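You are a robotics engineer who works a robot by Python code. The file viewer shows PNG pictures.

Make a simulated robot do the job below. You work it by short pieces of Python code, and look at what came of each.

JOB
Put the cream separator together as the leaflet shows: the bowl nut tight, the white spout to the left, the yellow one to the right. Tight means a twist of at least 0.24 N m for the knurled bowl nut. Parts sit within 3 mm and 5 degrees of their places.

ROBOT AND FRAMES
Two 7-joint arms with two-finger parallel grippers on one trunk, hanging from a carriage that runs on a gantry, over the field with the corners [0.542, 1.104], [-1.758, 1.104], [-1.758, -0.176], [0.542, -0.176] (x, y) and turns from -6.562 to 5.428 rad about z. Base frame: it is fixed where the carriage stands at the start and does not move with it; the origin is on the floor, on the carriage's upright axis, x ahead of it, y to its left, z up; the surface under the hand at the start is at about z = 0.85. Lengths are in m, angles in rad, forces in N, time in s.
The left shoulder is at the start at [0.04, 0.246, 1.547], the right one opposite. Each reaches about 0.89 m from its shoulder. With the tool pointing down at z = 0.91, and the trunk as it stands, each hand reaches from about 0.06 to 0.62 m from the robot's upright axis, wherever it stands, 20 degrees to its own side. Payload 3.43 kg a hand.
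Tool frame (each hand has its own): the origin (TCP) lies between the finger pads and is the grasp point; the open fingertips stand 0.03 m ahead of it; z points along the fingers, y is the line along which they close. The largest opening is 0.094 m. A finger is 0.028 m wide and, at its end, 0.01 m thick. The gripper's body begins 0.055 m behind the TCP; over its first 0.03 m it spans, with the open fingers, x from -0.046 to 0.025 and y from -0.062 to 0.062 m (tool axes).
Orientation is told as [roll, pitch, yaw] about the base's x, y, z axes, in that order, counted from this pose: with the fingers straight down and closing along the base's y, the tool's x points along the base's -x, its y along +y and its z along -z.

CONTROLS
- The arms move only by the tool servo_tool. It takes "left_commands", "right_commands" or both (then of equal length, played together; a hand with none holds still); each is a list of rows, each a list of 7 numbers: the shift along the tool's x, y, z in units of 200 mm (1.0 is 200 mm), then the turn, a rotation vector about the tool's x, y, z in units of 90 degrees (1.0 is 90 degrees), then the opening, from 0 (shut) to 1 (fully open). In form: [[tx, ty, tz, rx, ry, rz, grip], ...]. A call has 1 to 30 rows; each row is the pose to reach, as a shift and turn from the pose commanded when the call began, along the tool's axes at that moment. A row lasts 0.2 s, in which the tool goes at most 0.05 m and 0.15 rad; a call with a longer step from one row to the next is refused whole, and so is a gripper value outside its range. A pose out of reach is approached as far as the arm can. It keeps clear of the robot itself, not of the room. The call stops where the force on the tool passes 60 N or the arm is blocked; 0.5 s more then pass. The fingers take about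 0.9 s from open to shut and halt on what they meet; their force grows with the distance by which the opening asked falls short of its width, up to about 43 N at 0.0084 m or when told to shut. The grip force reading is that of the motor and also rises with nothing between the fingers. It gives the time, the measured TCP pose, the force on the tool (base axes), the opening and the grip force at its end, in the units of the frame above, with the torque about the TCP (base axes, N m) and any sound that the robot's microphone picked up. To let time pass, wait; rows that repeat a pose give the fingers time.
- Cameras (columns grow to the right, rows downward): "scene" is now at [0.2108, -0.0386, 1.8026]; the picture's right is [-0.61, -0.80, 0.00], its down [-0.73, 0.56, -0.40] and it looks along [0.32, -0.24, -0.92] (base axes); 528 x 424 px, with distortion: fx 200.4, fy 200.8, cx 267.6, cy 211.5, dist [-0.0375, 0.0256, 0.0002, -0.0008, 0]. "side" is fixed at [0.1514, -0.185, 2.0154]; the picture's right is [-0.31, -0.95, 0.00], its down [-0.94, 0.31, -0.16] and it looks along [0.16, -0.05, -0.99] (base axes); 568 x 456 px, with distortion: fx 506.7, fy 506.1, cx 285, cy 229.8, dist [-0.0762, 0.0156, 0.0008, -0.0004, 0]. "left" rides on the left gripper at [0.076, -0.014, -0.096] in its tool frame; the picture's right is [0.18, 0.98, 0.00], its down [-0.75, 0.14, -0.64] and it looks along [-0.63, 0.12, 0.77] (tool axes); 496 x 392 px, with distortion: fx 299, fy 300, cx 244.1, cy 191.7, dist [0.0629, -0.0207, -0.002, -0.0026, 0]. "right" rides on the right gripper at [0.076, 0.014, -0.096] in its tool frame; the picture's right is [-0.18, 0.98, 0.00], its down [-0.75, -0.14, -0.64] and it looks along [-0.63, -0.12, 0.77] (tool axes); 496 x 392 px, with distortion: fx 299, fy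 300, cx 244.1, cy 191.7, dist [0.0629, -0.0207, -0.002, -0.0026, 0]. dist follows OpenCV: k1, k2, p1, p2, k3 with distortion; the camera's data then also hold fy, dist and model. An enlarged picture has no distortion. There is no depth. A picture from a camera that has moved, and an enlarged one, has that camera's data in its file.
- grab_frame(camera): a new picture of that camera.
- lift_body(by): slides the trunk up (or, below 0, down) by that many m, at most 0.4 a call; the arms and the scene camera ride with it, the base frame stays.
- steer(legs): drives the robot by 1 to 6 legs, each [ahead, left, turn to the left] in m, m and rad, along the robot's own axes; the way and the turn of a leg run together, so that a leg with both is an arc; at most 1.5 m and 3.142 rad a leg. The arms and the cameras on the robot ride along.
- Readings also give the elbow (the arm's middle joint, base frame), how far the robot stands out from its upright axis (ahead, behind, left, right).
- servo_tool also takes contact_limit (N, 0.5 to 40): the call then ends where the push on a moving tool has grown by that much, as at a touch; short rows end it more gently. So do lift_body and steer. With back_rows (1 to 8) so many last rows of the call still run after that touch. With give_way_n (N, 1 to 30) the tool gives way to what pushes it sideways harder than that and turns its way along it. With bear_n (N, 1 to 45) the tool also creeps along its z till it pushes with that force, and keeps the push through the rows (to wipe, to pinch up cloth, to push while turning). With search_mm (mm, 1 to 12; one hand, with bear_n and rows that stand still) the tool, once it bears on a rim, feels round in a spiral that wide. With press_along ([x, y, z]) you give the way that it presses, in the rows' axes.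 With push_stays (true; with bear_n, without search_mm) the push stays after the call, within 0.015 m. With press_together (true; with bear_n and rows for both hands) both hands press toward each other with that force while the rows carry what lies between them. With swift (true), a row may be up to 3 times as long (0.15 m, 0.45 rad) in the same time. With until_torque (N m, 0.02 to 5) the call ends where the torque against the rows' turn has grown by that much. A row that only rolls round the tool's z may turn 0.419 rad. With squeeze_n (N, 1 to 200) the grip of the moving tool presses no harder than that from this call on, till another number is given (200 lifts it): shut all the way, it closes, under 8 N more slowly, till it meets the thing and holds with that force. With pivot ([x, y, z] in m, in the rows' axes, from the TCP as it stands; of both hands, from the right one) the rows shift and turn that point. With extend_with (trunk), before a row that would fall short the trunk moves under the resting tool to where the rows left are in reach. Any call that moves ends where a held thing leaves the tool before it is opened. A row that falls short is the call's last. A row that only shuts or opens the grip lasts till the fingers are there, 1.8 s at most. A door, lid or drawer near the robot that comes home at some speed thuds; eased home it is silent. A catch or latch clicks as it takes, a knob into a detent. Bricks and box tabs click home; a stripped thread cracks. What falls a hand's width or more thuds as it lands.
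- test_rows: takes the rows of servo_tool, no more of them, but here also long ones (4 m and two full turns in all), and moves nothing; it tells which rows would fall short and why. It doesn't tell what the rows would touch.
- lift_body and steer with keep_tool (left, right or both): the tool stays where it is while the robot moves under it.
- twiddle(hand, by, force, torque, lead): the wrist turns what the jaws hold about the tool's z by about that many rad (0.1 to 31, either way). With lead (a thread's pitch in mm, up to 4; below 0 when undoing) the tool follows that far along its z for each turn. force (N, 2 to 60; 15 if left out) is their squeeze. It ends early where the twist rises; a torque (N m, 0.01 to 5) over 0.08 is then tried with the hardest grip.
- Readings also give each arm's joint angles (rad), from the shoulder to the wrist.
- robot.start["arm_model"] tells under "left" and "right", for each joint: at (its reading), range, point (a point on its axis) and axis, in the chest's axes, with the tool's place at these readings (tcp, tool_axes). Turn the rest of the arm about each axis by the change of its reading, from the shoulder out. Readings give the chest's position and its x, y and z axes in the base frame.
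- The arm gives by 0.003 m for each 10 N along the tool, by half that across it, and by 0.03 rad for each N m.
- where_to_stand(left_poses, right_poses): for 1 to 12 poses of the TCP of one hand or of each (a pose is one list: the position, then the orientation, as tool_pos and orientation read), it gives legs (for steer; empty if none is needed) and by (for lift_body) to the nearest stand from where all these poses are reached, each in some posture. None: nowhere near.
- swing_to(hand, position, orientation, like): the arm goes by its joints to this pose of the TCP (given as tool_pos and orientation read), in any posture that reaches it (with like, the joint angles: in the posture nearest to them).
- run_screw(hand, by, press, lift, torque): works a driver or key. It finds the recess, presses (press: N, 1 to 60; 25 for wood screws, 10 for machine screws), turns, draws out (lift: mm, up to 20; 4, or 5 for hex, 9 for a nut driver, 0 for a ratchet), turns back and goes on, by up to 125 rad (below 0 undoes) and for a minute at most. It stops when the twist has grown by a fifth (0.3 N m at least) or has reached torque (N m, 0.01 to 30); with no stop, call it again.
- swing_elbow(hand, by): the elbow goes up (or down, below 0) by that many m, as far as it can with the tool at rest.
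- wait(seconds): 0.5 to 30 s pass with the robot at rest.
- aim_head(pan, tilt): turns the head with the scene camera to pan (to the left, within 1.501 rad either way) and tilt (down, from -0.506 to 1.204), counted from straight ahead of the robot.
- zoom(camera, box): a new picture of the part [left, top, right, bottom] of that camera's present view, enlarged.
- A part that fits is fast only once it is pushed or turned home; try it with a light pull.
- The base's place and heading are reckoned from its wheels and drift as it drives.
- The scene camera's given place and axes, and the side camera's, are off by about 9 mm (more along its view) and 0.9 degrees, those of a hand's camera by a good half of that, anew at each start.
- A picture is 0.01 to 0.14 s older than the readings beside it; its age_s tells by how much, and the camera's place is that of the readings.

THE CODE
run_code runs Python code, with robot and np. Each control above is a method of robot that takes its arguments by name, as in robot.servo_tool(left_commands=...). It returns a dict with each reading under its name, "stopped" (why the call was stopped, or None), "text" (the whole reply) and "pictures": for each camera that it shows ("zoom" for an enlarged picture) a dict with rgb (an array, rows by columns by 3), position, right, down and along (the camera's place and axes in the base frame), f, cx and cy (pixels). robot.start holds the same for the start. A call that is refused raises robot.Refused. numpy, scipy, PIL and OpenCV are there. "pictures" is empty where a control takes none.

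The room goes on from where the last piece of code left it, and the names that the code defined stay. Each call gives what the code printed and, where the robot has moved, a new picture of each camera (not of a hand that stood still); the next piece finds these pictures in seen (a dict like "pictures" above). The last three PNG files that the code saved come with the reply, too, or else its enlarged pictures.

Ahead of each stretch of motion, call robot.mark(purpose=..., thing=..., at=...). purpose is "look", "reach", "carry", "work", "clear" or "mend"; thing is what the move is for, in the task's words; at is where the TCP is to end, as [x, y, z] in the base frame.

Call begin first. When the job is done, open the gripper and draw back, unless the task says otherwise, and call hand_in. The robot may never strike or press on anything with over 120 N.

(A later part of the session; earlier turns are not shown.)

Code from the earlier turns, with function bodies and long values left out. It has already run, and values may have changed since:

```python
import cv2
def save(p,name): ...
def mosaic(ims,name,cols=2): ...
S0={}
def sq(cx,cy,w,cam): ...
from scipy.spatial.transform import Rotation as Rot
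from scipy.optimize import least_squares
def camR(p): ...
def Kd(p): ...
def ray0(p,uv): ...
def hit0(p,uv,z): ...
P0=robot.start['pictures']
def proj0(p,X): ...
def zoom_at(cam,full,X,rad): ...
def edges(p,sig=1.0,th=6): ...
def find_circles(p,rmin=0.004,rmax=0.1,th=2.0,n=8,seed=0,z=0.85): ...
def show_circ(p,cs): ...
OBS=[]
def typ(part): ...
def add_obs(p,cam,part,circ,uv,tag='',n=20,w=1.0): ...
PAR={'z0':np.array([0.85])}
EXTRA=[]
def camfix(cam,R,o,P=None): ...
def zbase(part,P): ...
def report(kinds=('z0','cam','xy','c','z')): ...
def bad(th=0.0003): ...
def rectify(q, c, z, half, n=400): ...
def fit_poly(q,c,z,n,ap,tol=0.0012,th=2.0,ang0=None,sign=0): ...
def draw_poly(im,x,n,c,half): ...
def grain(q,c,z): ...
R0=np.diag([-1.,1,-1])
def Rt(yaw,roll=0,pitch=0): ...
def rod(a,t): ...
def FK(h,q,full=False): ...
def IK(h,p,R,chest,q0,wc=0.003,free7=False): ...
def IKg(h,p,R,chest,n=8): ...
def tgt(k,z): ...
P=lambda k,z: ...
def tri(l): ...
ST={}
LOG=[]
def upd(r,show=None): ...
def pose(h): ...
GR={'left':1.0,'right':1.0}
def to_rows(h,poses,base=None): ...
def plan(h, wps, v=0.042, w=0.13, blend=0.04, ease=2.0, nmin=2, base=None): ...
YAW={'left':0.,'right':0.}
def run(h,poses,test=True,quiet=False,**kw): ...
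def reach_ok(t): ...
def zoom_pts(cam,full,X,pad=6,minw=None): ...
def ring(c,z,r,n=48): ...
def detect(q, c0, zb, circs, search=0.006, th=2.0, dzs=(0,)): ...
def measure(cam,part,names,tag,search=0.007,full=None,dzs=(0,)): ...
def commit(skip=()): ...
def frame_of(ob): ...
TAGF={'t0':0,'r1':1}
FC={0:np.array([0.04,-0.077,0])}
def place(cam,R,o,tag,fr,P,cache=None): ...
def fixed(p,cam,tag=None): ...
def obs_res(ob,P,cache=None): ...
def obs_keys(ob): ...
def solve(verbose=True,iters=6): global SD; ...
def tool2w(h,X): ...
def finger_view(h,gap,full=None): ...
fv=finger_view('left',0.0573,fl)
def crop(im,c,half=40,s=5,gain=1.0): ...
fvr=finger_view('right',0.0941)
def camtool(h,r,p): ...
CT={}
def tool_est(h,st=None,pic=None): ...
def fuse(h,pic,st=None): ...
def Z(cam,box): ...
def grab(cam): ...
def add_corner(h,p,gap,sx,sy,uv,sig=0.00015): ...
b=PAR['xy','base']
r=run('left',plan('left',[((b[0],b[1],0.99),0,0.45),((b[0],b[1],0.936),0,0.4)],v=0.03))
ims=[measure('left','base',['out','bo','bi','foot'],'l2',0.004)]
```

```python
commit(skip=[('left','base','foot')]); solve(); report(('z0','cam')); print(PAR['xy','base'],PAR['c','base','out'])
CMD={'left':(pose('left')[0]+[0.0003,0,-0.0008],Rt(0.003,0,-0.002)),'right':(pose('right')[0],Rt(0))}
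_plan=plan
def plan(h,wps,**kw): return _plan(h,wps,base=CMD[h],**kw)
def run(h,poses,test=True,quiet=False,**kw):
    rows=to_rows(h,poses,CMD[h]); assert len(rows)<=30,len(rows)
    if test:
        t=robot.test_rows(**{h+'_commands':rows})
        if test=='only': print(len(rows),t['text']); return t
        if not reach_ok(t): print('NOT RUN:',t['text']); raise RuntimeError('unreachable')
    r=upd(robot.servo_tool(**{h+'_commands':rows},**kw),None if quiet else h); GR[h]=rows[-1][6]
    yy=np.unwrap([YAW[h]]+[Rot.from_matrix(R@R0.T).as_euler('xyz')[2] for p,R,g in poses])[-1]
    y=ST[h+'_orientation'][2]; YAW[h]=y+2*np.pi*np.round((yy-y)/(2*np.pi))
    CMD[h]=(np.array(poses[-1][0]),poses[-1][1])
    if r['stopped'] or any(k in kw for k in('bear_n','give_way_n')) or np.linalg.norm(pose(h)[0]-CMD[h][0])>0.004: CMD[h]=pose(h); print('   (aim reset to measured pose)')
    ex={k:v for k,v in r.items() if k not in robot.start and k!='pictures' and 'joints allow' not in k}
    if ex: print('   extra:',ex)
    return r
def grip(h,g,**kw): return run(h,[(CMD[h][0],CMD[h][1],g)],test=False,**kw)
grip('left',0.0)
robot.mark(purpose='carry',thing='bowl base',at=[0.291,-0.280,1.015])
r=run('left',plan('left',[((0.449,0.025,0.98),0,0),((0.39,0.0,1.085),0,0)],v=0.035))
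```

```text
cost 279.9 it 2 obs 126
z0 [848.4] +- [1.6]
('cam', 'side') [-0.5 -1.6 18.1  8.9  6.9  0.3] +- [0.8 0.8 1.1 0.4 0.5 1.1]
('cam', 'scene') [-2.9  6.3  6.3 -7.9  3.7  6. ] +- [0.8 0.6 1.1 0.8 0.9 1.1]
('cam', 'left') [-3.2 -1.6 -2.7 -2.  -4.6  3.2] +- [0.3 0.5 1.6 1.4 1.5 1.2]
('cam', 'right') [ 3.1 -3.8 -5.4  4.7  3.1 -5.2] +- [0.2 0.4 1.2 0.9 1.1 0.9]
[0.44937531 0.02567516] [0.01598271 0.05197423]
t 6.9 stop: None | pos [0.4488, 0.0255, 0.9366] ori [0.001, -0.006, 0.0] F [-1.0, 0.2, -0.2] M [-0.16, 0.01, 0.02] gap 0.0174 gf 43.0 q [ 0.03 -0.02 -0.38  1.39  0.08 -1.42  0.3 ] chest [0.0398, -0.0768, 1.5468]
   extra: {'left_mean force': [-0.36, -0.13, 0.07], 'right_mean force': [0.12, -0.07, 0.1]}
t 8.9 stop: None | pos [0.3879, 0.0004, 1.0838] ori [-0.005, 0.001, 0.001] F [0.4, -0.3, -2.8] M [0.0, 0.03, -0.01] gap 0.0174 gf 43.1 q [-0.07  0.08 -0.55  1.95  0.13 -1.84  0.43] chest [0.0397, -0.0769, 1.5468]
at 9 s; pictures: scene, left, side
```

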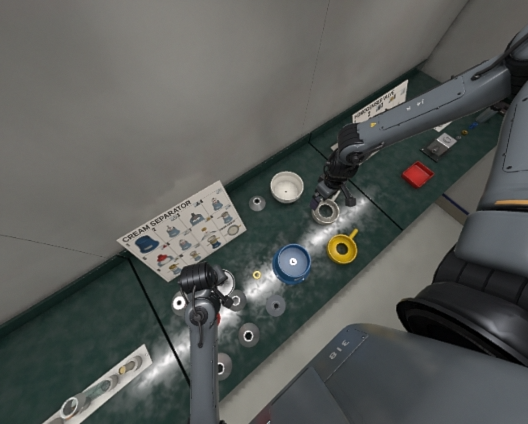

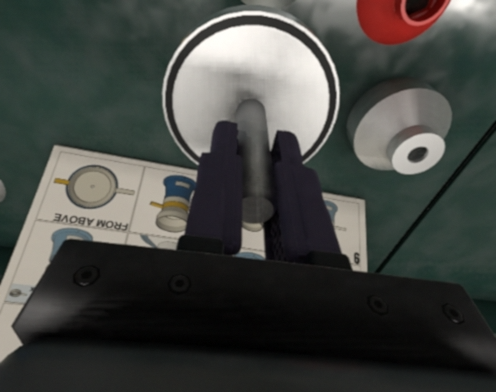

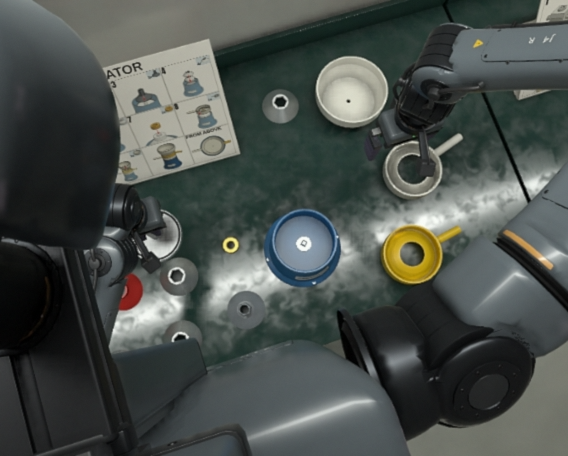

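```python
def fit_pose(q,part_t,names,cs,x0,tilt_sig=0.05,zsig=0.003):
    # part origin (bottom centre) and tilt, in the base frame
    def f(x):
        Rp=Rot.from_rotvec([x[3],x[4],0]).as_matrix(); o=Rp.T@(np.array(q['position'])-x[:3]); out=[]
        for n,c in zip(names,cs):
            if c['n']<15: continue
            h,r=PAR['c',part_t,n]; X=ray0(q,c['uv'])@camR(q).T@Rp; X=o+X*((h-o[2])/X[:,2])[:,None]
            out.append((np.linalg.norm(X[:,:2],axis=1)-r)/0.0001*np.sqrt(20*c['cov']/len(X)))
        return np.r_[np.concatenate(out),x[3:]/tilt_sig,(x[2]-x0[2])/zsig]
    s=least_squares(f,np.r_[x0,0,0],x_scale=[1e-3]*3+[.01]*2,loss='soft_l1',f_scale=0.3)
    return s.x,np.sqrt(np.diag(np.linalg.inv(s.jac.T@s.jac))),s.cost
INH={}
def inhand(h,part,names,off,search=0.004,tilt_sig=0.05,dzs=(0,),zsig=0.003,th=2.0):
    full=grab(h); tp,tR=full['tool']; X0=tp+tR@np.array(off); circs=[PAR['c',typ(part),n] for n in names]
    p=zoom_pts(h,full,np.vstack([ring(X0,X0[2]+hh,r+search) for hh,r in circs])); q=fixed(p,h)
    cs=detect(q,X0[:2],X0[2],circs,search,dzs=dzs,th=th)
    x,sd,cost=fit_pose(q,typ(part),names,cs,X0,tilt_sig,zsig)
    o=tR.T@(x[:3]-tp); ax=tR.T@Rot.from_rotvec([x[3],x[4],0]).apply([0,0,1])
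    INH[h]=dict(o=o,ax=ax,q=q,x=x,tool=(tp,tR))
    print(f'in hand {part}: origin(tool,mm)',(o*1000).round(2),'axis(tool)',ax.round(4),'| world',x[:3].round(4),'tilt',x[3:].round(4),'sd',(sd*1000).round(1),'cost',round(cost,2),[round(c['cov'],2) for c in cs])
    return show_circ(p,cs)
ims=[inhand('left','base',['out','bo','bi'],[0,0,0.088]),measure('left','hood',['top','hole','sh'],'l3',0.004)]
commit(); mosaic(ims,'a.png')
r=upd(robot.steer(legs=[[0.052,-0.09,0]]),'left'); print(r['robot x, y, heading'],r.get('cut short'),r['right_tool_pos'])
```

```text
in hand base: origin(tool,mm) [-1.00e-02 -0.00e+00  8.74e+01] axis(tool) [-0.005   0.0025 -1.    ] | world [ 3.881e-01 -2.000e-04  9.965e-01] tilt [-0.0069  0.0049] sd [0.1 0.  0.1 1.8 2.7] cost 5.88 [0.77, 0.8, 0.73]
  left hood top: d=[-1.25 -0.94] dr=-0.03 cov=1.00 n=578
  left hood hole: d=[-1.26 -0.94] dr=-0.01 cov=1.00 n=236
  left hood sh: d=[-1.2  -0.95] dr=-0.04 cov=0.82 n=884
t 10.3 stop: None | pos [0.4405, -0.0895, 1.0838] ori [-0.005, -0.001, 0.003] F [1.2, 0.7, -3.3] M [-0.01, 0.06, -0.02] gap 0.0174 gf 43.5 q [-0.07  0.08 -0.55  1.95  0.13 -1.84  0.43] chest [0.0918, -0.1682, 1.5463]
[0.0927, -0.1674, 0.002] None [0.4395, -0.5728, 1.1454]
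at 10 s; pictures: scene, right, left, side, a.png
```

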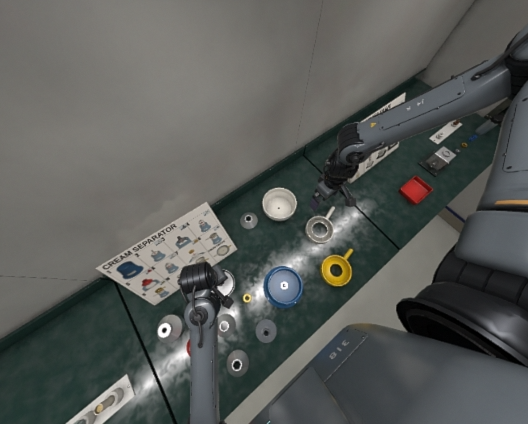

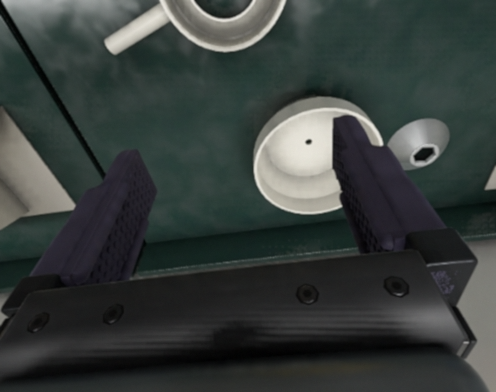

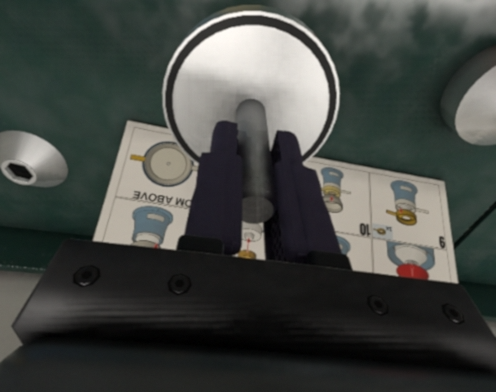

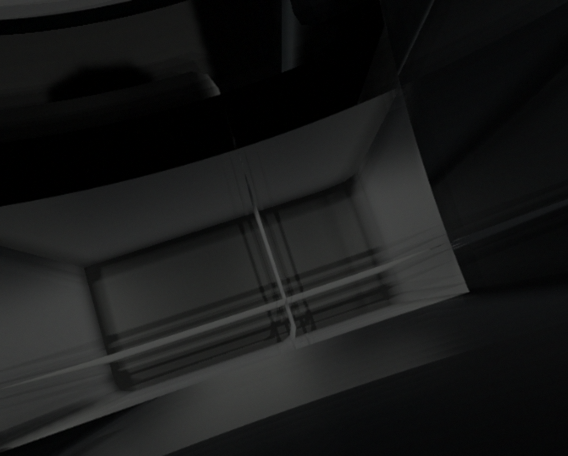

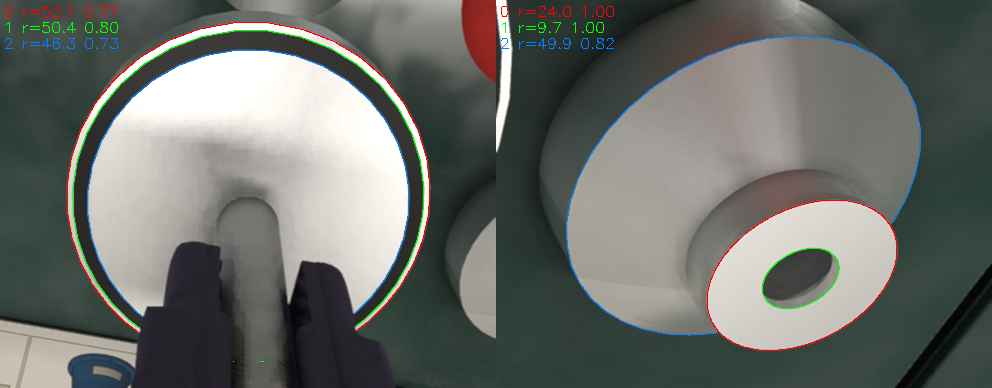

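```python
TAGF['l3']=1; CURF=2; FC[1]=np.array([0.092,-0.168,0]); PAR['frame',1]=np.zeros(3)
d=np.array([0.052,-0.090,0]); CMD['left']=(pose('left')[0]+[0.001,0,0.001],Rt(0.002)); CMD['right']=(pose('right')[0],Rt(0.002))
fs=grab('scene')
ims=[measure('scene',k,n,'s2',0.008,fs) for k,n in (('house',['out','boss']),('d4',['rim','top']),('d1',['rim','top']),('d2',['rim','top']),('tank',['out','in']),('yellow',['out','hole']),('hood',['top','sh']),('dist',['rim','hole']),('nut',['top','hole']),('white',['out','hole']))]
ims+=[measure('left','d4',['rim','top'],'l4',0.008),measure('right','d4',['rim','top'],'r2',0.008),measure('right','tank',['out','in'],'r2',0.008),measure('right','white',['out','in','holeo'],'r2',0.008)]
mosaic([cv2.resize(i,None,fx=.7,fy=.7) for i in ims],'a.png',4)
```

```text
scene house out: d=[ 0.48 -0.29] dr=0.02 cov=1.00 n=721
  scene house boss: d=[ 0.52 -0.36] dr=0.00 cov=1.00 n=164
  scene d4 rim: d=[ 0.28 -0.29] dr=0.03 cov=1.00 n=341
  scene d4 top: d=[ 0.15 -0.25] dr=0.18 cov=1.00 n=152
  scene d1 rim: d=[ 0.51 -0.2 ] dr=-0.05 cov=0.82 n=327
  scene d1 top: d=[ 0.46 -0.29] dr=0.03 cov=1.00 n=209
  scene d2 rim: d=[ 0.52 -0.2 ] dr=0.02 cov=1.00 n=514
  scene d2 top: d=[ 0.59 -0.19] dr=0.01 cov=1.00 n=226
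  scene tank out: d=[ 0.5  -0.38] dr=0.02 cov=1.00 n=664
  scene tank in: d=[ 0.51 -0.39] dr=0.04 cov=1.00 n=630
  scene yellow out: d=[ 0.43 -0.33] dr=0.09 cov=1.00 n=608
  scene yellow hole: d=[ 0.44 -0.31] dr=-0.07 cov=1.00 n=264
  scene hood top: d=[ 0.31 -0.14] dr=0.01 cov=1.00 n=281
  scene hood sh: d=[ 0.38 -0.11] dr=0.01 cov=1.00 n=542
  scene dist rim: d=[ 0.37 -0.16] dr=0.04 cov=1.00 n=455
  scene dist hole: d=[ 0.36 -0.18] dr=-0.14 cov=1.00 n=115
  scene nut top: d=[ 0.56 -0.04] dr=0.03 cov=1.00 n=170
  scene nut hole: d=[ 0.49 -0.36] dr=-0.10 cov=0.98 n=96
  scene white out: d=[ 0.54 -0.24] dr=0.04 cov=1.00 n=538
  scene white hole: d=[ 0.47 -0.24] dr=-0.03 cov=1.00 n=297
  left d4 rim: d=[0.38 0.17] dr=-0.02 cov=0.72 n=693
  left d4 top: d=[0.41 0.1 ] dr=0.30 cov=1.00 n=445
  right d4 rim: d=[ 0.13 -0.8 ] dr=0.02 cov=0.73 n=739
  right d4 top: d=[ 0.13 -0.79] dr=0.15 cov=1.00 n=435
  right tank out: d=[ 0.16 -0.68] dr=-0.02 cov=0.78 n=953
  right tank in: d=[ 0.13 -0.68] dr=-0.05 cov=0.80 n=884
  right white out: d=[ 0.28 -0.71] dr=0.01 cov=0.43 n=553
  right white in: d=[ 0.26 -0.77] dr=0.01 cov=0.42 n=499
  right white holeo: d=[ 0.24 -0.75] dr=0.01 cov=0.35 n=276
at 10 s; pictures: a.png
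```

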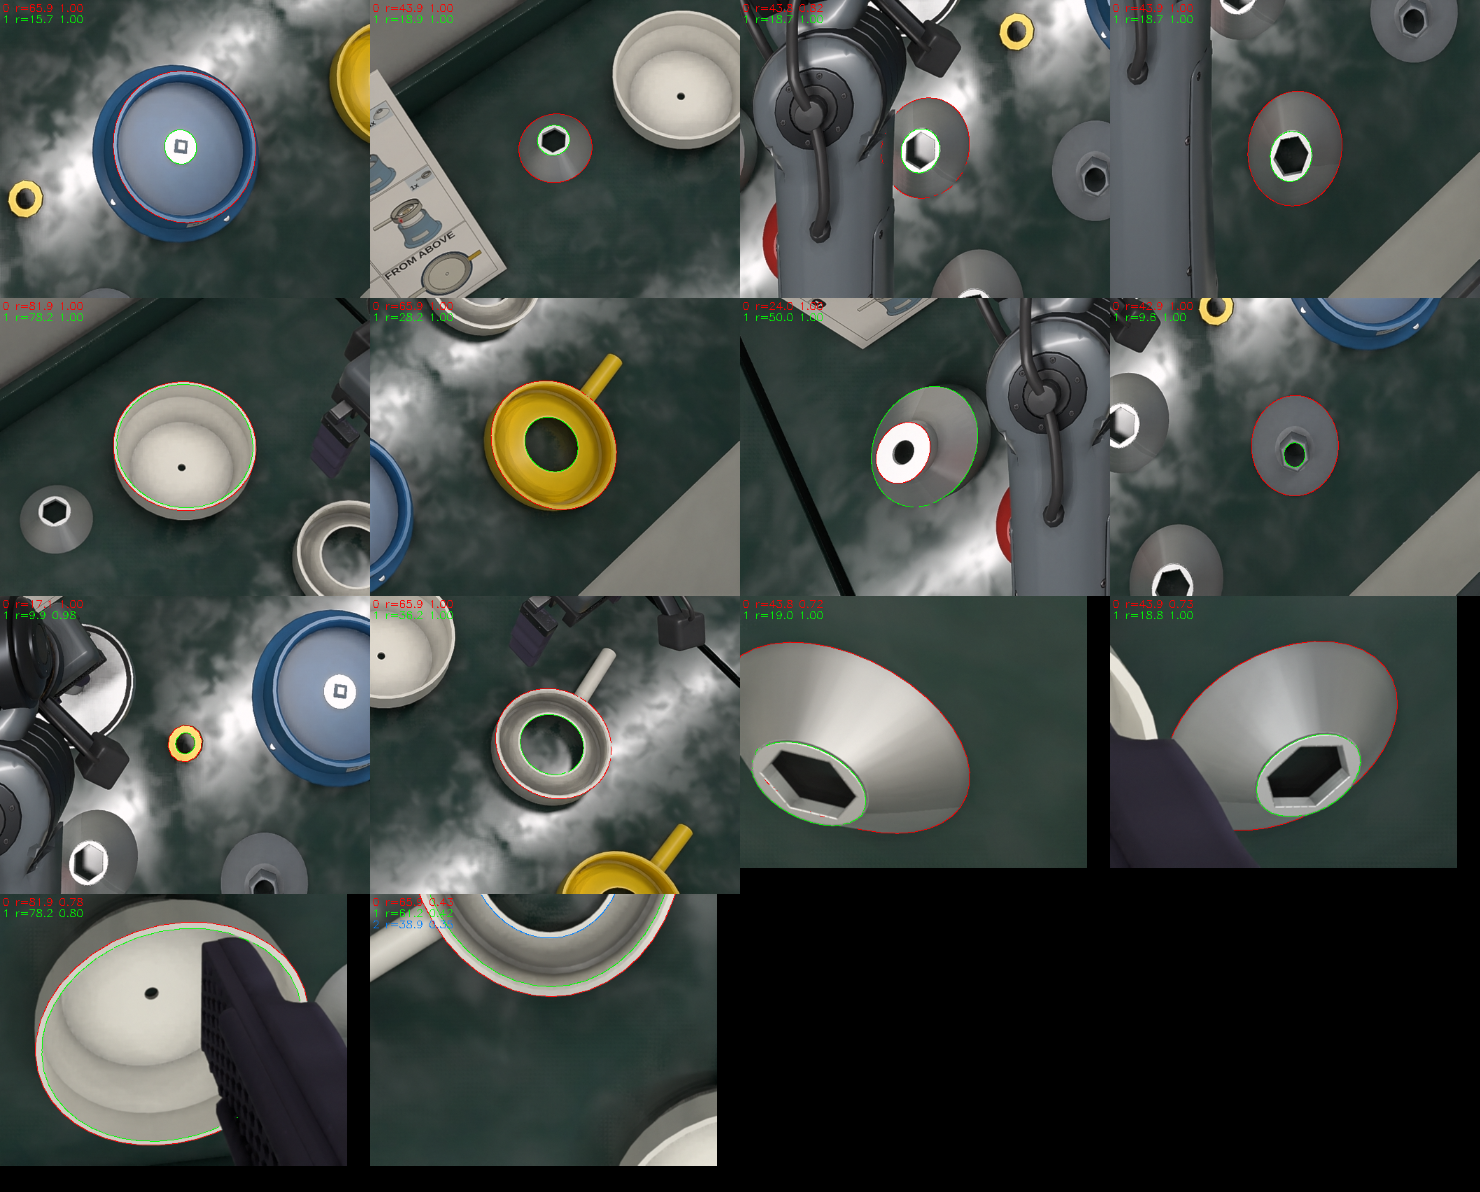

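```python
commit(); solve(); report(('z0','cam','xy','frame')); bad(0.0003)
hx=PAR['xy','house']; z0=PAR['z0'][0]; print(PAR['c','house','out'],PAR['c','house','boss'])
r=run('left',plan('left',[((hx[0],hx[1],1.085),0,0),((hx[0],hx[1],1.062),0,0)],blend=0.02))
ims=[inhand('left','base',['out','bo','bi'],[0,0,0.0874]),measure('left','house',['out','mid','in'],'l5',0.003)]
mosaic(ims,'a.png')
```

```text
cost 363.5 it 2 obs 158
z0 [848.2] +- [1.5]
('cam', 'side') [-0.4 -1.7 17.3  8.6  6.9 -0.4] +- [0.7 0.7 1.  0.4 0.5 1. ]
('cam', 'scene') [-2.7  6.3  5.8 -8.1  3.6  5.5] +- [0.7 0.5 1.  0.7 0.8 0.9]
('cam', 'left') [-3.3 -1.6 -2.9 -2.1 -3.5  4.1] +- [0.2 0.4 1.4 1.  1.1 1. ]
('cam', 'right') [ 3.1 -3.8 -5.5  4.8  3.4 -5.7] +- [0.2 0.4 1.2 0.8 0.9 0.8]
('xy', 'base') [449.2  25.8] +- [1.  0.5]
('xy', 'hood') [444.6 183.4] +- [1.1 0.7]
('xy', 'red') [325.6 134.9] +- [0.9 0.7]
('xy', 'd1') [318.4   6.3] +- [0.8 0.6]
('xy', 'd2') [179.6  38.6] +- [0.8 0.7]
('xy', 'd3') [159.8 187.4] +- [0.9 0.8]
('xy', 'd4') [ 637.7 -342. ] +- [0.9 0.3]
('xy', 'dist') [ 199.5 -116.6] +- [0.7 0.5]
('xy', 'nut') [ 348.9 -128. ] +- [0.8 0.4]
('xy', 'house') [ 291.1 -280.4] +- [0.7 0.4]
('xy', 'yellow') [ 199.  -507.9] +- [0.6 0.4]
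('xy', 'white') [ 382.9 -580.7] +- [0.7 0.4]
('xy', 'tank') [ 595.9 -501. ] +- [0.9 0.4]
('frame', 0) [-0.1  0.3  0.3] +- [0.4 0.4 0.9]
('frame', 1) [ 0.2 -0.   0.3] +- [0.4 0.5 0.8]
  bad t0 side house fl 0.36 0.18
  bad t0 scene house flb 0.43 0.02
  bad t0 scene white bot 0.53 -0.01
  bad t0 side tank floor 0.54 -0.02
[0.12542755 0.06594249] [0.07931856 0.01567288]
t 12.4 stop: None | pos [0.2888, -0.2789, 1.0607] ori [-0.005, 0.001, 0.003] F [0.2, -0.6, -3.2] M [0.03, -0.03, 0.01] gap 0.0174 gf 42.7 q [ 0.03  0.01 -1.22  1.77  0.17 -1.78  1.05] chest [0.092, -0.1683, 1.5463]
in hand base: origin(tool,mm) [1.000e-01 8.000e-02 8.743e+01] axis(tool) [-0.006   0.0016 -1.    ] | world [ 0.2889 -0.2795  0.9736] tilt [-0.0059  0.0066] sd [0.1 0.  0.1 1.9 2.7] cost 6.28 [0.77, 0.78, 0.73]
  left house out: d=[-1.04  0.05] dr=-0.42 cov=0.63 n=852
  left house mid: d=[-1.13  0.04] dr=-0.45 cov=0.67 n=814
  left house in: d=[-1.13  0.08] dr=-0.33 cov=0.63 n=644
at 12 s; pictures: scene, left, side, a.png
```

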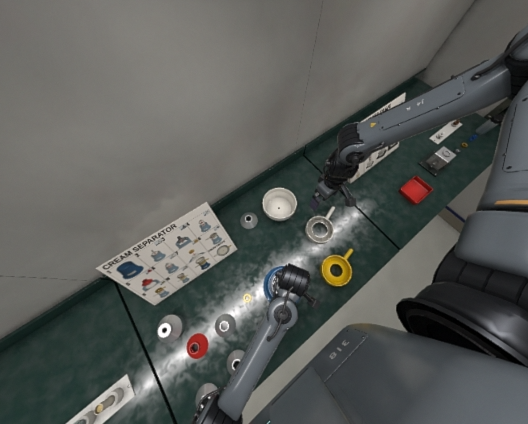

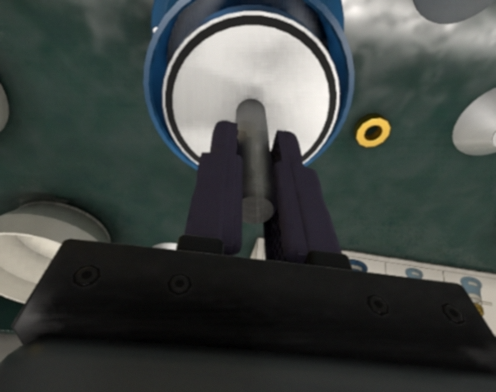

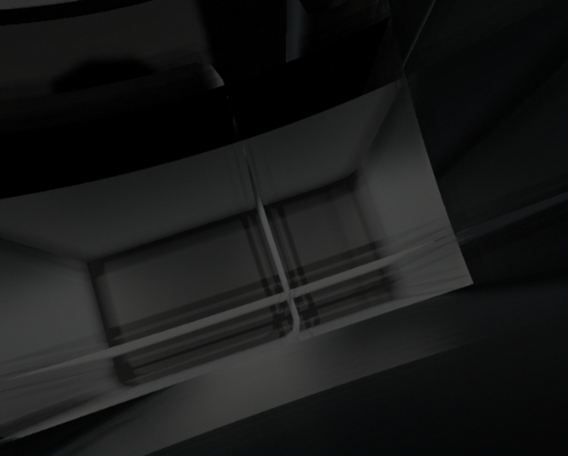

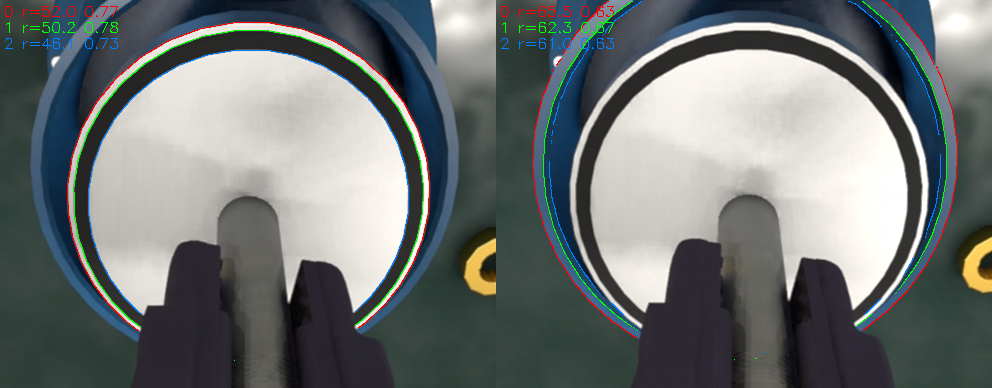

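```python
im=measure('left','nut',['top'],'l5',0.003); commit(); solve(); report(('z0','cam')); hx=PAR['xy','house']; z0=PAR['z0'][0]; print(hx,PAR['c','house','out'],PAR['c','house','boss'],PAR['view','left','l5'].round(4))
im=inhand('left','base',['out','bo','bi'],[0,0,0.0874])
err=hx-INH['left']['x'][:2]; print('err',err*1000)
def shift_aim(h,d):
    # the real aim is off my book value by d: keep books in measured terms
    CMD[h]=(CMD[h][0]+np.array(d),CMD[h][1])
tp=INH['left']['tool'][0]; shift_aim('left',tp-CMD['left'][0])
g=tp[:2]+err
r=run('left',plan('left',[((g[0],g[1],1.045),0,0),((g[0],g[1],1.034),0,0)],v=0.012,ease=1))
im=inhand('left','base',['out','bo','bi'],[0,0,0.0874]); print('err',(hx-INH['left']['x'][:2])*1000)
```

```text
left nut top: d=[-1.15 -0.44] dr=0.09 cov=1.00 n=537
cost 381.9 it 2 obs 162
z0 [848.2] +- [1.3]
('cam', 'side') [-0.2 -1.4 17.2  8.7  6.7 -0.6] +- [0.7 0.7 1.  0.4 0.5 1. ]
('cam', 'scene') [-2.5  6.5  5.6 -8.   3.5  5.3] +- [0.7 0.5 1.  0.7 0.8 0.9]
('cam', 'left') [-3.4 -1.5 -3.3 -2.1 -3.3  4.2] +- [0.2 0.4 1.3 0.9 0.9 0.9]
('cam', 'right') [ 3.  -3.8 -5.7  4.8  3.5 -5.7] +- [0.2 0.4 1.1 0.8 0.9 0.8]
[ 0.29072502 -0.28034987] [0.12505072 0.06596205] [0.07897357 0.01568074] [ 0.0002 -0.0001  0.0004  0.0001 -0.0008 -0.0001]
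in hand base: origin(tool,mm) [2.700e-01 5.000e-02 8.729e+01] axis(tool) [-0.0059  0.0016 -1.    ] | world [ 0.2887 -0.2796  0.9737] tilt [-0.0058  0.0065] sd [0.1 0.  0.1 1.9 2.7] cost 6.5 [0.78, 0.77, 0.73]
err [ 2.00944532 -0.79778138]
t 13.6 stop: None | pos [0.2922, -0.2807, 1.0348] ori [-0.005, 0.001, 0.003] F [0.2, -0.1, -3.4] M [-0.02, -0.01, 0.01] gap 0.0174 gf 43.2 q [ 0.02  0.01 -1.2   1.7   0.17 -1.7   1.04] chest [0.092, -0.1684, 1.5463]
in hand base: origin(tool,mm) [2.500e-01 6.000e-02 8.728e+01] axis(tool) [-4.8e-03  9.0e-04 -1.0e+00] | world [ 0.2918 -0.2809  0.9474] tilt [-0.0044  0.0056] sd [0.1 0.  0.1 1.9 2.8] cost 6.97 [0.77, 0.77, 0.73]
err [-1.05562472  0.57512548]
at 14 s; pictures: scene, left, side, 166_zoom.png, 168_zoom.png, 172_zoom.png
```

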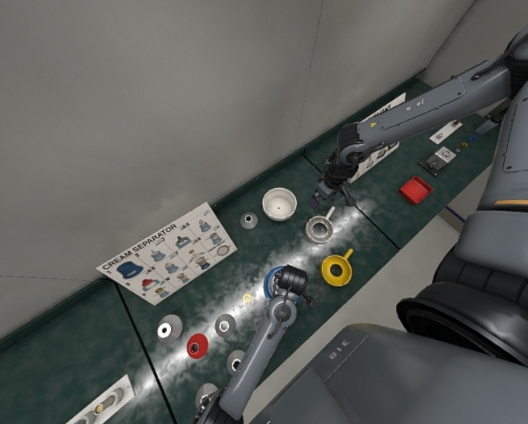

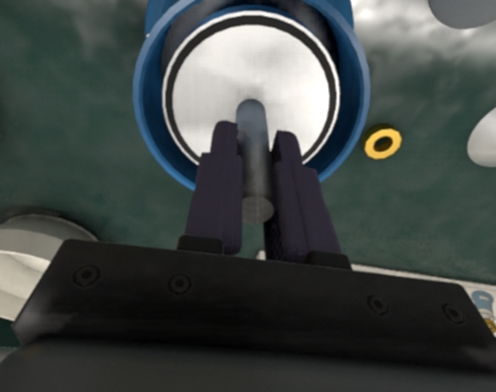

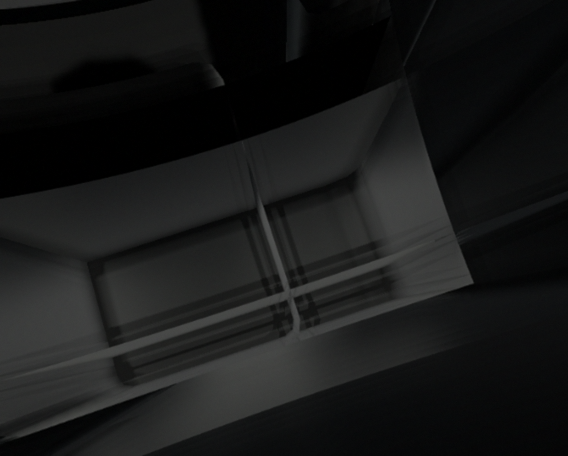

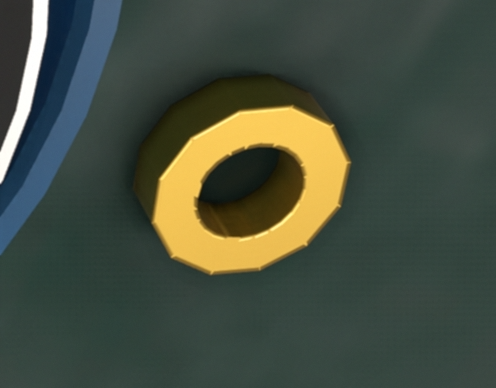

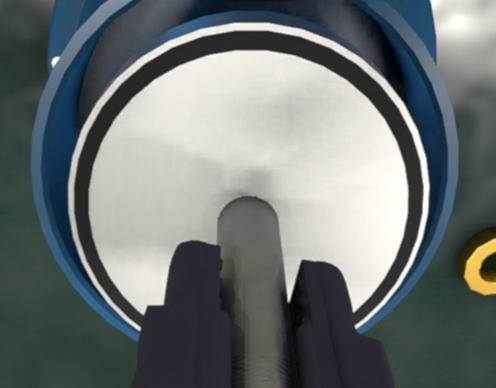

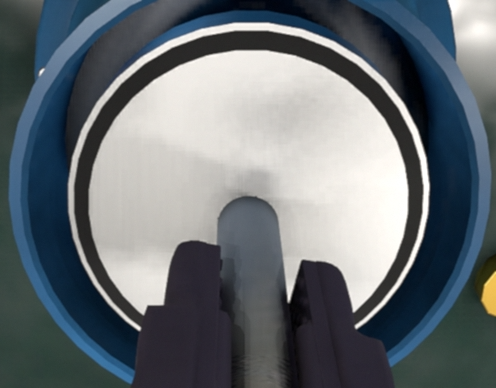

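```python
robot.mark(purpose='work',thing='bowl base onto the square drive',at=[0.2907,-0.2803,1.0145])
c=CMD['left'][0]; g=c[:2]+[-0.0009,0.0005]
r=run('left',plan('left',[((g[0],g[1],1.029),0,0),((g[0],g[1],1.011),0,0)],v=0.003,ease=0,blend=0.002),contact_limit=5)
print(r['text'])
im=inhand('left','base',['out','bo','bi'],[0,0,0.0874]); print('err',(hx-INH['left']['x'][:2])*1000); save(im,'a.png')
```

```text
t 15.9 stop: stopped in row 8 (left hand): the force on the tool changed by as much as was asked; the commanded pose now lies on the row's line, as far along as the tool got | pos [0.2909, -0.2806, 1.0137] ori [-0.005, 0.001, 0.003] F [-0.7, 0.3, -3.4] M [0.03, 0.0, 0.0] gap 0.0174 gf 43.0 q [ 0.01  0.   -1.2   1.65  0.17 -1.64  1.03] chest [0.092, -0.1684, 1.5462]
   (aim reset to measured pose)
   extra: {'stopped in row 8 (left hand)': "the force on the tool changed by as much as was asked; the commanded pose now lies on the row's line, as far along as the tool got"}
clock: 15.9
left_tool_pos: [0.2909, -0.2806, 1.0137]
left_orientation: [-0.005, 0.001, 0.003]
left_force: [-0.7, 0.3, -3.4]
left_moment: [0.03, 0.0, 0.0]
left_finger_gap: 0.0174
left_grasp_force: 43.0
left_joint angles: [0.01, 0.005, -1.196, 1.648, 0.166, -1.644, 1.03]
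left_elbow: [0.1474, 0.0523, 1.2103]
right_tool_pos: [0.4398, -0.573, 1.1454]
right_orientation: [0.0, 0.002, 0.002]
right_force: [-0.4, 0.0, 0.3]
right_moment: [0.02, 0.02, -0.01]
right_finger_gap: 0.0941
right_grasp_force: 0.0
right_joint angles: [-0.96, 2.124, 0.225, 2.065, -0.721, -0.061, 2.372]
right_elbow: [0.2999, -0.697, 1.6279]
left joints allow a turn about the tool's z of: [3.142, -2.967]
trunk travel left (down, up): [-0.7, 0.081]
robot x, y, heading: [0.093, -0.1677, 0.002]
stands out: [0.41, 0.094, 0.313, 0.615]
chest position: [0.092, -0.1684, 1.5462]
chest axes: [[1.0, 0.0012, -0.0001], [-0.0012, 1.0, 0.0], [0.0001, 0.0, 1.0]]
head pan, tilt: [-0.651, 1.162]
stopped in row 8 (left hand): the force on the tool changed by as much as was asked; the commanded pose now lies on the row's line, as far along as the tool got
in hand base: origin(tool,mm) [ 0.21  0.09 87.31] axis(tool) [-3.7e-03  3.0e-04 -1.0e+00] | world [ 0.2907 -0.2813  0.9266] tilt [-0.0044  0.0048] sd [0.1 0.  0.1 1.9 2.7] cost 6.69 [0.78, 0.77, 0.73]
err [-0.02350448  0.90506373]
at 16 s; pictures: scene, left, side, a.png
```

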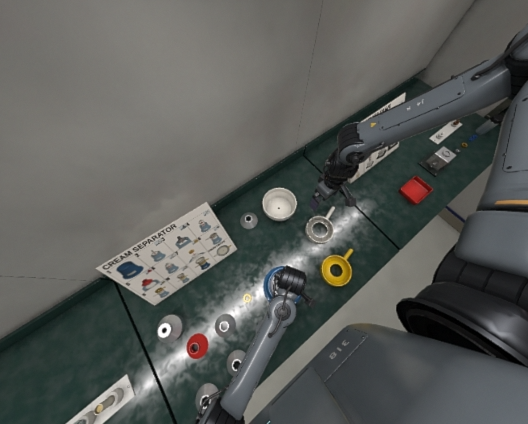

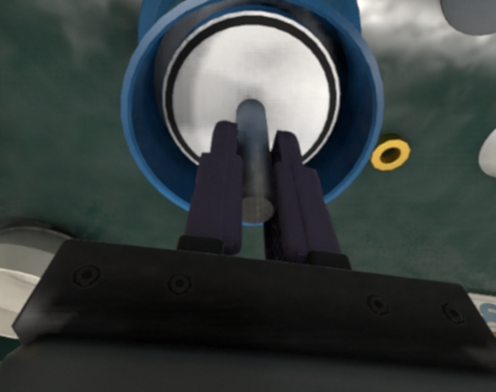

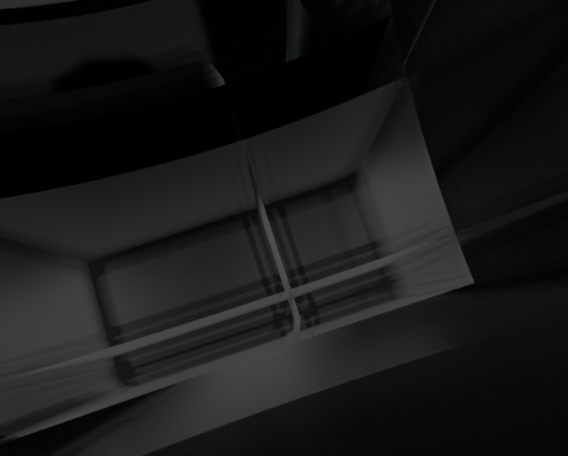

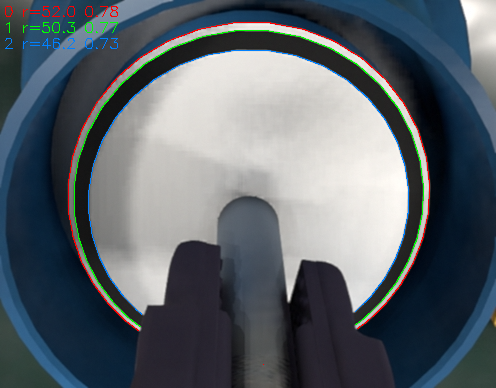

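```python
print('drive top',tri([(fixed(S0['side_drive'],'side'),(285,661.5-453)),(fixed(S0['scene_house'],'scene','t0'),(847.5-568,184))]))
c,R=CMD['left']
ps=[(c,R,0)]*3+[(c,Rot.from_euler('z',-0.03*i).as_matrix()@R,0) for i in range(1,11)]
r=run('left',ps,bear_n=6,until_torque=0.1)
im=inhand('left','base',['out','bo','bi'],[0,0,0.0874]); print('err',(hx-INH['left']['x'][:2])*1000); save(im,'a.png')
```

```text
drive top [ 0.29048201 -0.28048308  0.94029811]
t 17.6 stop: stopped in row 7 (left hand): the torque grew by the amount asked; the commanded pose is now the measured one | pos [0.2911, -0.2805, 1.0137] ori [-0.002, -0.002, -0.047] F [0.7, -0.7, -2.5] M [-0.03, 0.0, 0.06] gap 0.0174 gf 42.8 q [ 0.01  0.   -1.19  1.65  0.14 -1.64  1.  ] chest [0.0921, -0.1685, 1.5462]
   (aim reset to measured pose)
   extra: {'stopped in row 7 (left hand)': 'the torque grew by the amount asked; the commanded pose is now the measured one'}
in hand base: origin(tool,mm) [ 0.27  0.13 87.32] axis(tool) [-3.9e-03 -1.0e-04 -1.0e+00] | world [ 0.291  -0.2806  0.9268] tilt [-0.0037  0.0031] sd [0.1 0.  0.1 1.9 2.7] cost 6.9 [0.77, 0.78, 0.75]
err [-0.31101001  0.29010011]
at 18 s; pictures: scene, side, a.png
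```

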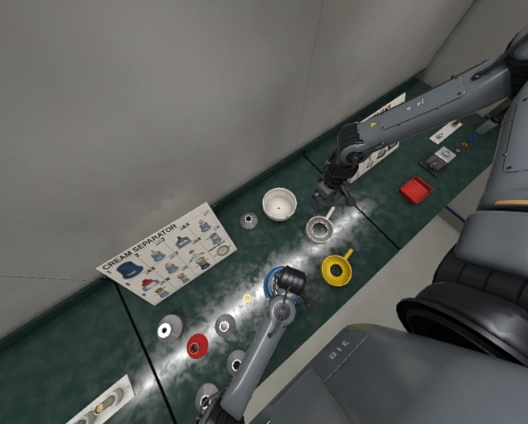

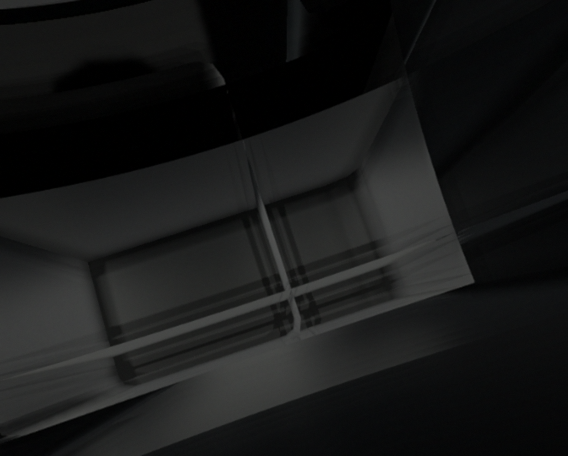

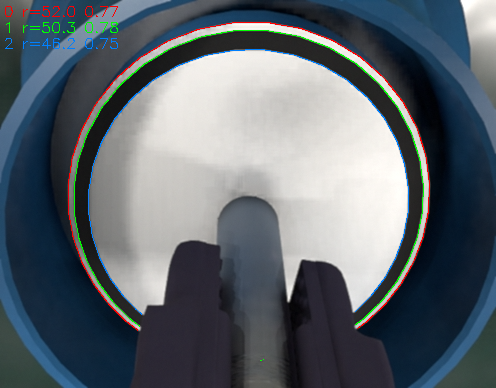

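```python
robot.mark(purpose='clear',thing='bowl base',at=[0.291,-0.280,1.07])
grip('left',0.4,quiet=True)
robot.mark(purpose='reach',thing='distributor (grey cone with hex post)',at=[0.1995,-0.1166,0.912])
dx=PAR['xy','dist']; yd=np.radians(-26)
r=run('left',plan('left',[((0.291,-0.280,1.085),-0.05,0.45),((0.225,-0.16,1.07),yd*0.8,0.55),((dx[0],dx[1],0.975),yd,0.55)],blend=0.03))
PAR['xy','base@h']=hx.copy(); PAR['z','base@h']=np.array([0.0786])
ims=[measure('left','dist',['rim','flat','hole'],'l6',0.003),measure('scene','base@h',['out','bo','bi','top'],'s3',0.003),measure('scene','house',['out','mid'],'s3',0.003)]
mosaic(ims,'a.png',3)
```

```text
extra: {'left_mean force': [0.15, -0.07, -0.88], 'right_mean force': [-0.07, -0.09, 0.09]}
t 20.8 stop: None | pos [0.1985, -0.1168, 0.9748] ori [0.002, 0.003, -0.457] F [-0.6, 0.8, 0.1] M [0.01, 0.0, 0.01] gap 0.0515 gf 0.0 q [-0.19  0.51 -1.2   1.99  0.04 -1.45  0.74] chest [0.0921, -0.1684, 1.5463]
  left dist rim: d=[-0.31 -0.7 ] dr=-0.12 cov=0.97 n=1031
  left dist flat: d=[-0.36 -0.75] dr=-0.10 cov=0.42 n=140
  left dist hole: d=[-0.4  -0.81] dr=-0.13 cov=1.00 n=308
  scene base@h out: d=[ 0.22 -0.28] dr=0.13 cov=1.00 n=552
  scene base@h bo: d=[ 0.18 -0.24] dr=-0.11 cov=1.00 n=527
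  scene base@h bi: d=[ 0.22 -0.24] dr=0.10 cov=1.00 n=487
  scene base@h top: d=[ 0.24 -0.21] dr=0.01 cov=0.98 n=82
  scene house out: d=[ 0.12 -0.22] dr=0.02 cov=1.00 n=713
  scene house mid: d=[ 0.1  -0.18] dr=0.02 cov=1.00 n=688
at 21 s; pictures: scene, left, side, a.png
```

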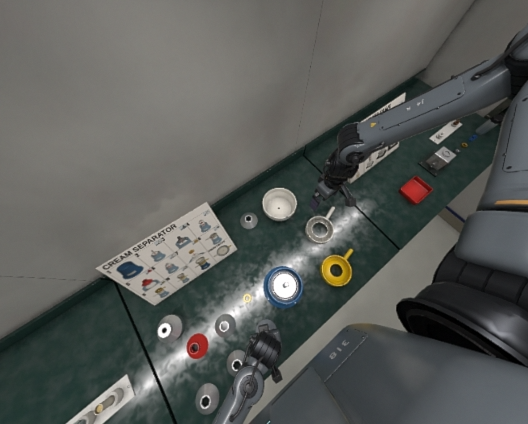

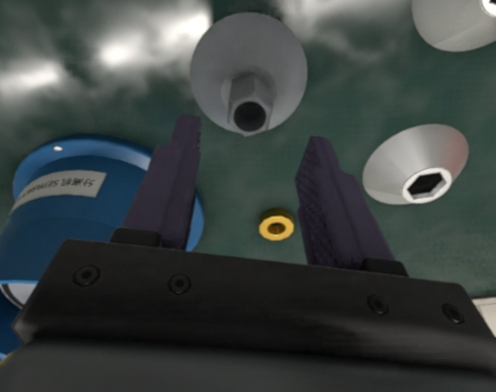

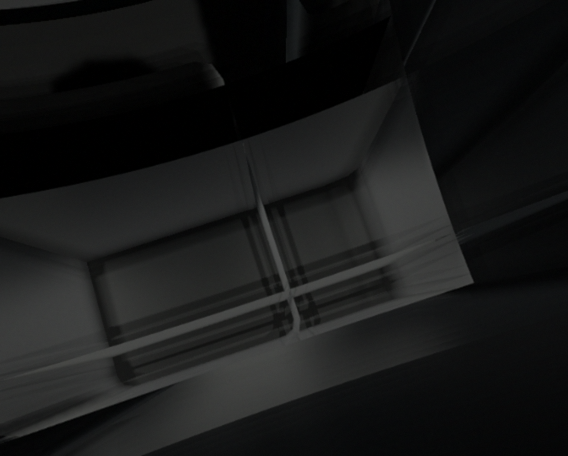

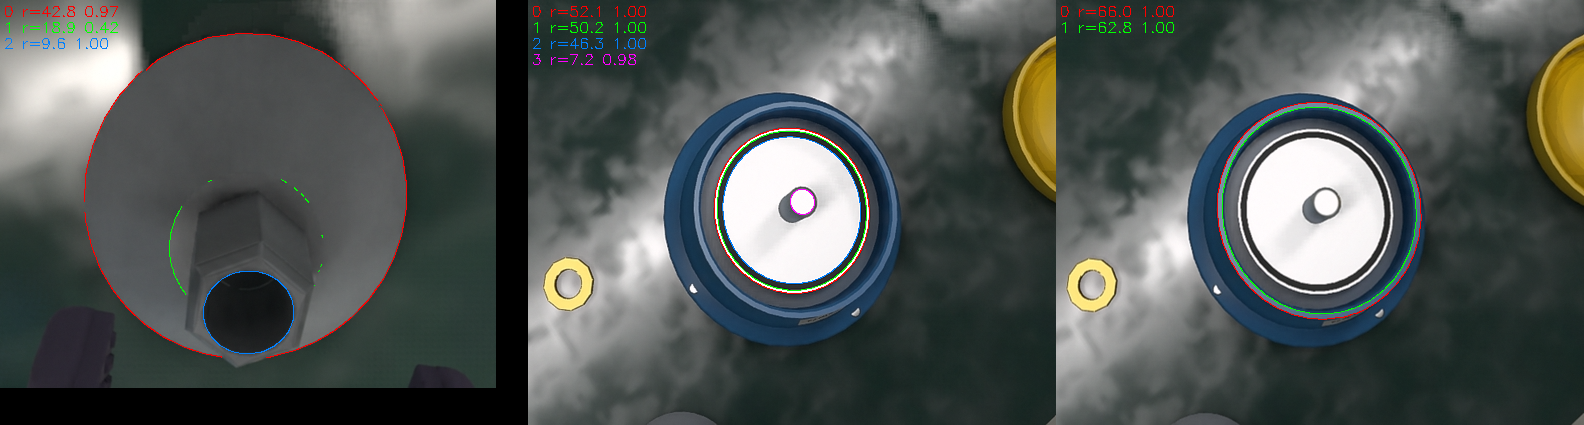

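```python
ims=[measure('left','d1',['rim','top'],'l6',0.003),measure('left','nut',['top'],'l6',0.003)]
EXTRA.append((lambda P:(P['z','base@h']-0.0786)/0.0007,[('z','base@h')]))
commit(skip=[('left','dist','flat')]); solve(); report(('z0','cam','z')); hx=PAR['xy','base@h']; z0=PAR['z0'][0]; dx=PAR['xy','dist']; print(hx,dx,PAR['xy','house'])
r=run('left',plan('left',[((dx[0],dx[1],z0+0.063),yd,0.45)],v=0.03))
grip('left',0.0,squeeze_n=25)
robot.mark(purpose='carry',thing='distributor (grey cone with hex post)',at=[float(hx[0]),float(hx[1]),1.005])
r=run('left',plan('left',[((dx[0],dx[1],1.06),yd,0),((dx[0]+0.02,dx[1]-0.04,1.112),yd,0),((hx[0],hx[1],1.112),yd,0),((hx[0],hx[1],1.098),yd,0)],blend=[0.05,0.03,0.012]))
ims=[inhand('left','dist',['rim','hole'],[0,0,0.063]),measure('left','house',['out','mid'],'l7',0.003)]
mosaic(ims,'a.png')
```

```text
left d1 rim: d=[-0.78 -1.04] dr=-0.08 cov=0.92 n=1025
  left d1 top: d=[-0.77 -1.09] dr=0.15 cov=0.92 n=461
  left nut top: d=[-0.05 -0.72] dr=0.39 cov=0.98 n=483
cost 433.5 it 3 obs 173
z0 [849.] +- [1.1]
('cam', 'side') [ 0.1 -0.8 16.7  8.8  6.7 -1.5] +- [0.6 0.6 1.  0.4 0.4 0.9]
('cam', 'scene') [-1.8  6.9  5.  -7.9  3.1  4.6] +- [0.5 0.5 0.9 0.6 0.7 0.8]
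('cam', 'left') [-3.4 -1.2 -4.5 -1.1 -3.   3.7] +- [0.1 0.4 1.  0.8 0.8 0.8]
('cam', 'right') [ 3.  -3.7 -6.4  4.8  3.9 -6.4] +- [0.2 0.4 0.9 0.8 0.9 0.8]
('z', 'base@h') [78.8] +- [0.5]
[ 0.29004478 -0.28064185] [ 0.19817645 -0.1169395 ] [ 0.28993881 -0.28059333]
t 22.6 stop: None | pos [0.1958, -0.117, 0.9134] ori [0.004, 0.005, -0.457] F [-0.2, -0.1, -0.3] M [-0.02, -0.01, -0.01] gap 0.0465 gf 0.1 q [-0.18  0.45 -1.2   1.78  0.04 -1.29  0.74] chest [0.0921, -0.1684, 1.5463]
t 23.8 stop: None | pos [0.1958, -0.1171, 0.9133] ori [0.002, 0.003, -0.457] F [0.4, -0.6, -0.1] M [-0.02, 0.03, 0.01] gap 0.0254 gf 24.2 q [-0.18  0.45 -1.2   1.78  0.04 -1.29  0.74] chest [0.0921, -0.1684, 1.5463]
   extra: {'left_mean force': [0.1, -0.14, 0.17], 'right_mean force': [0.16, -0.27, 0.22]}
t 26.4 stop: None | pos [0.2917, -0.2818, 1.0987] ori [0.0, 0.001, -0.455] F [0.1, -0.4, -0.7] M [-0.01, -0.02, 0.05] gap 0.0253 gf 23.6 q [ 0.02 -0.02 -1.17  1.85  0.04 -1.88  0.67] chest [0.0921, -0.1684, 1.5463]
in hand dist: origin(tool,mm) [-1.2  -0.23 63.7 ] axis(tool) [-7.0e-04  3.7e-03 -1.0e+00] | world [ 0.2926 -0.2823  1.0349] tilt [-0.0021  0.0028] sd [0.1 0.  0.1 1.  1.6] cost 11.36 [0.68, 0.73]
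  left house out: d=[ 1.08 -0.74] dr=-0.09 cov=0.48 n=624
  left house mid: d=[ 1.06 -0.73] dr=-0.10 cov=0.43 n=574
at 26 s; pictures: scene, left, side, a.png
```

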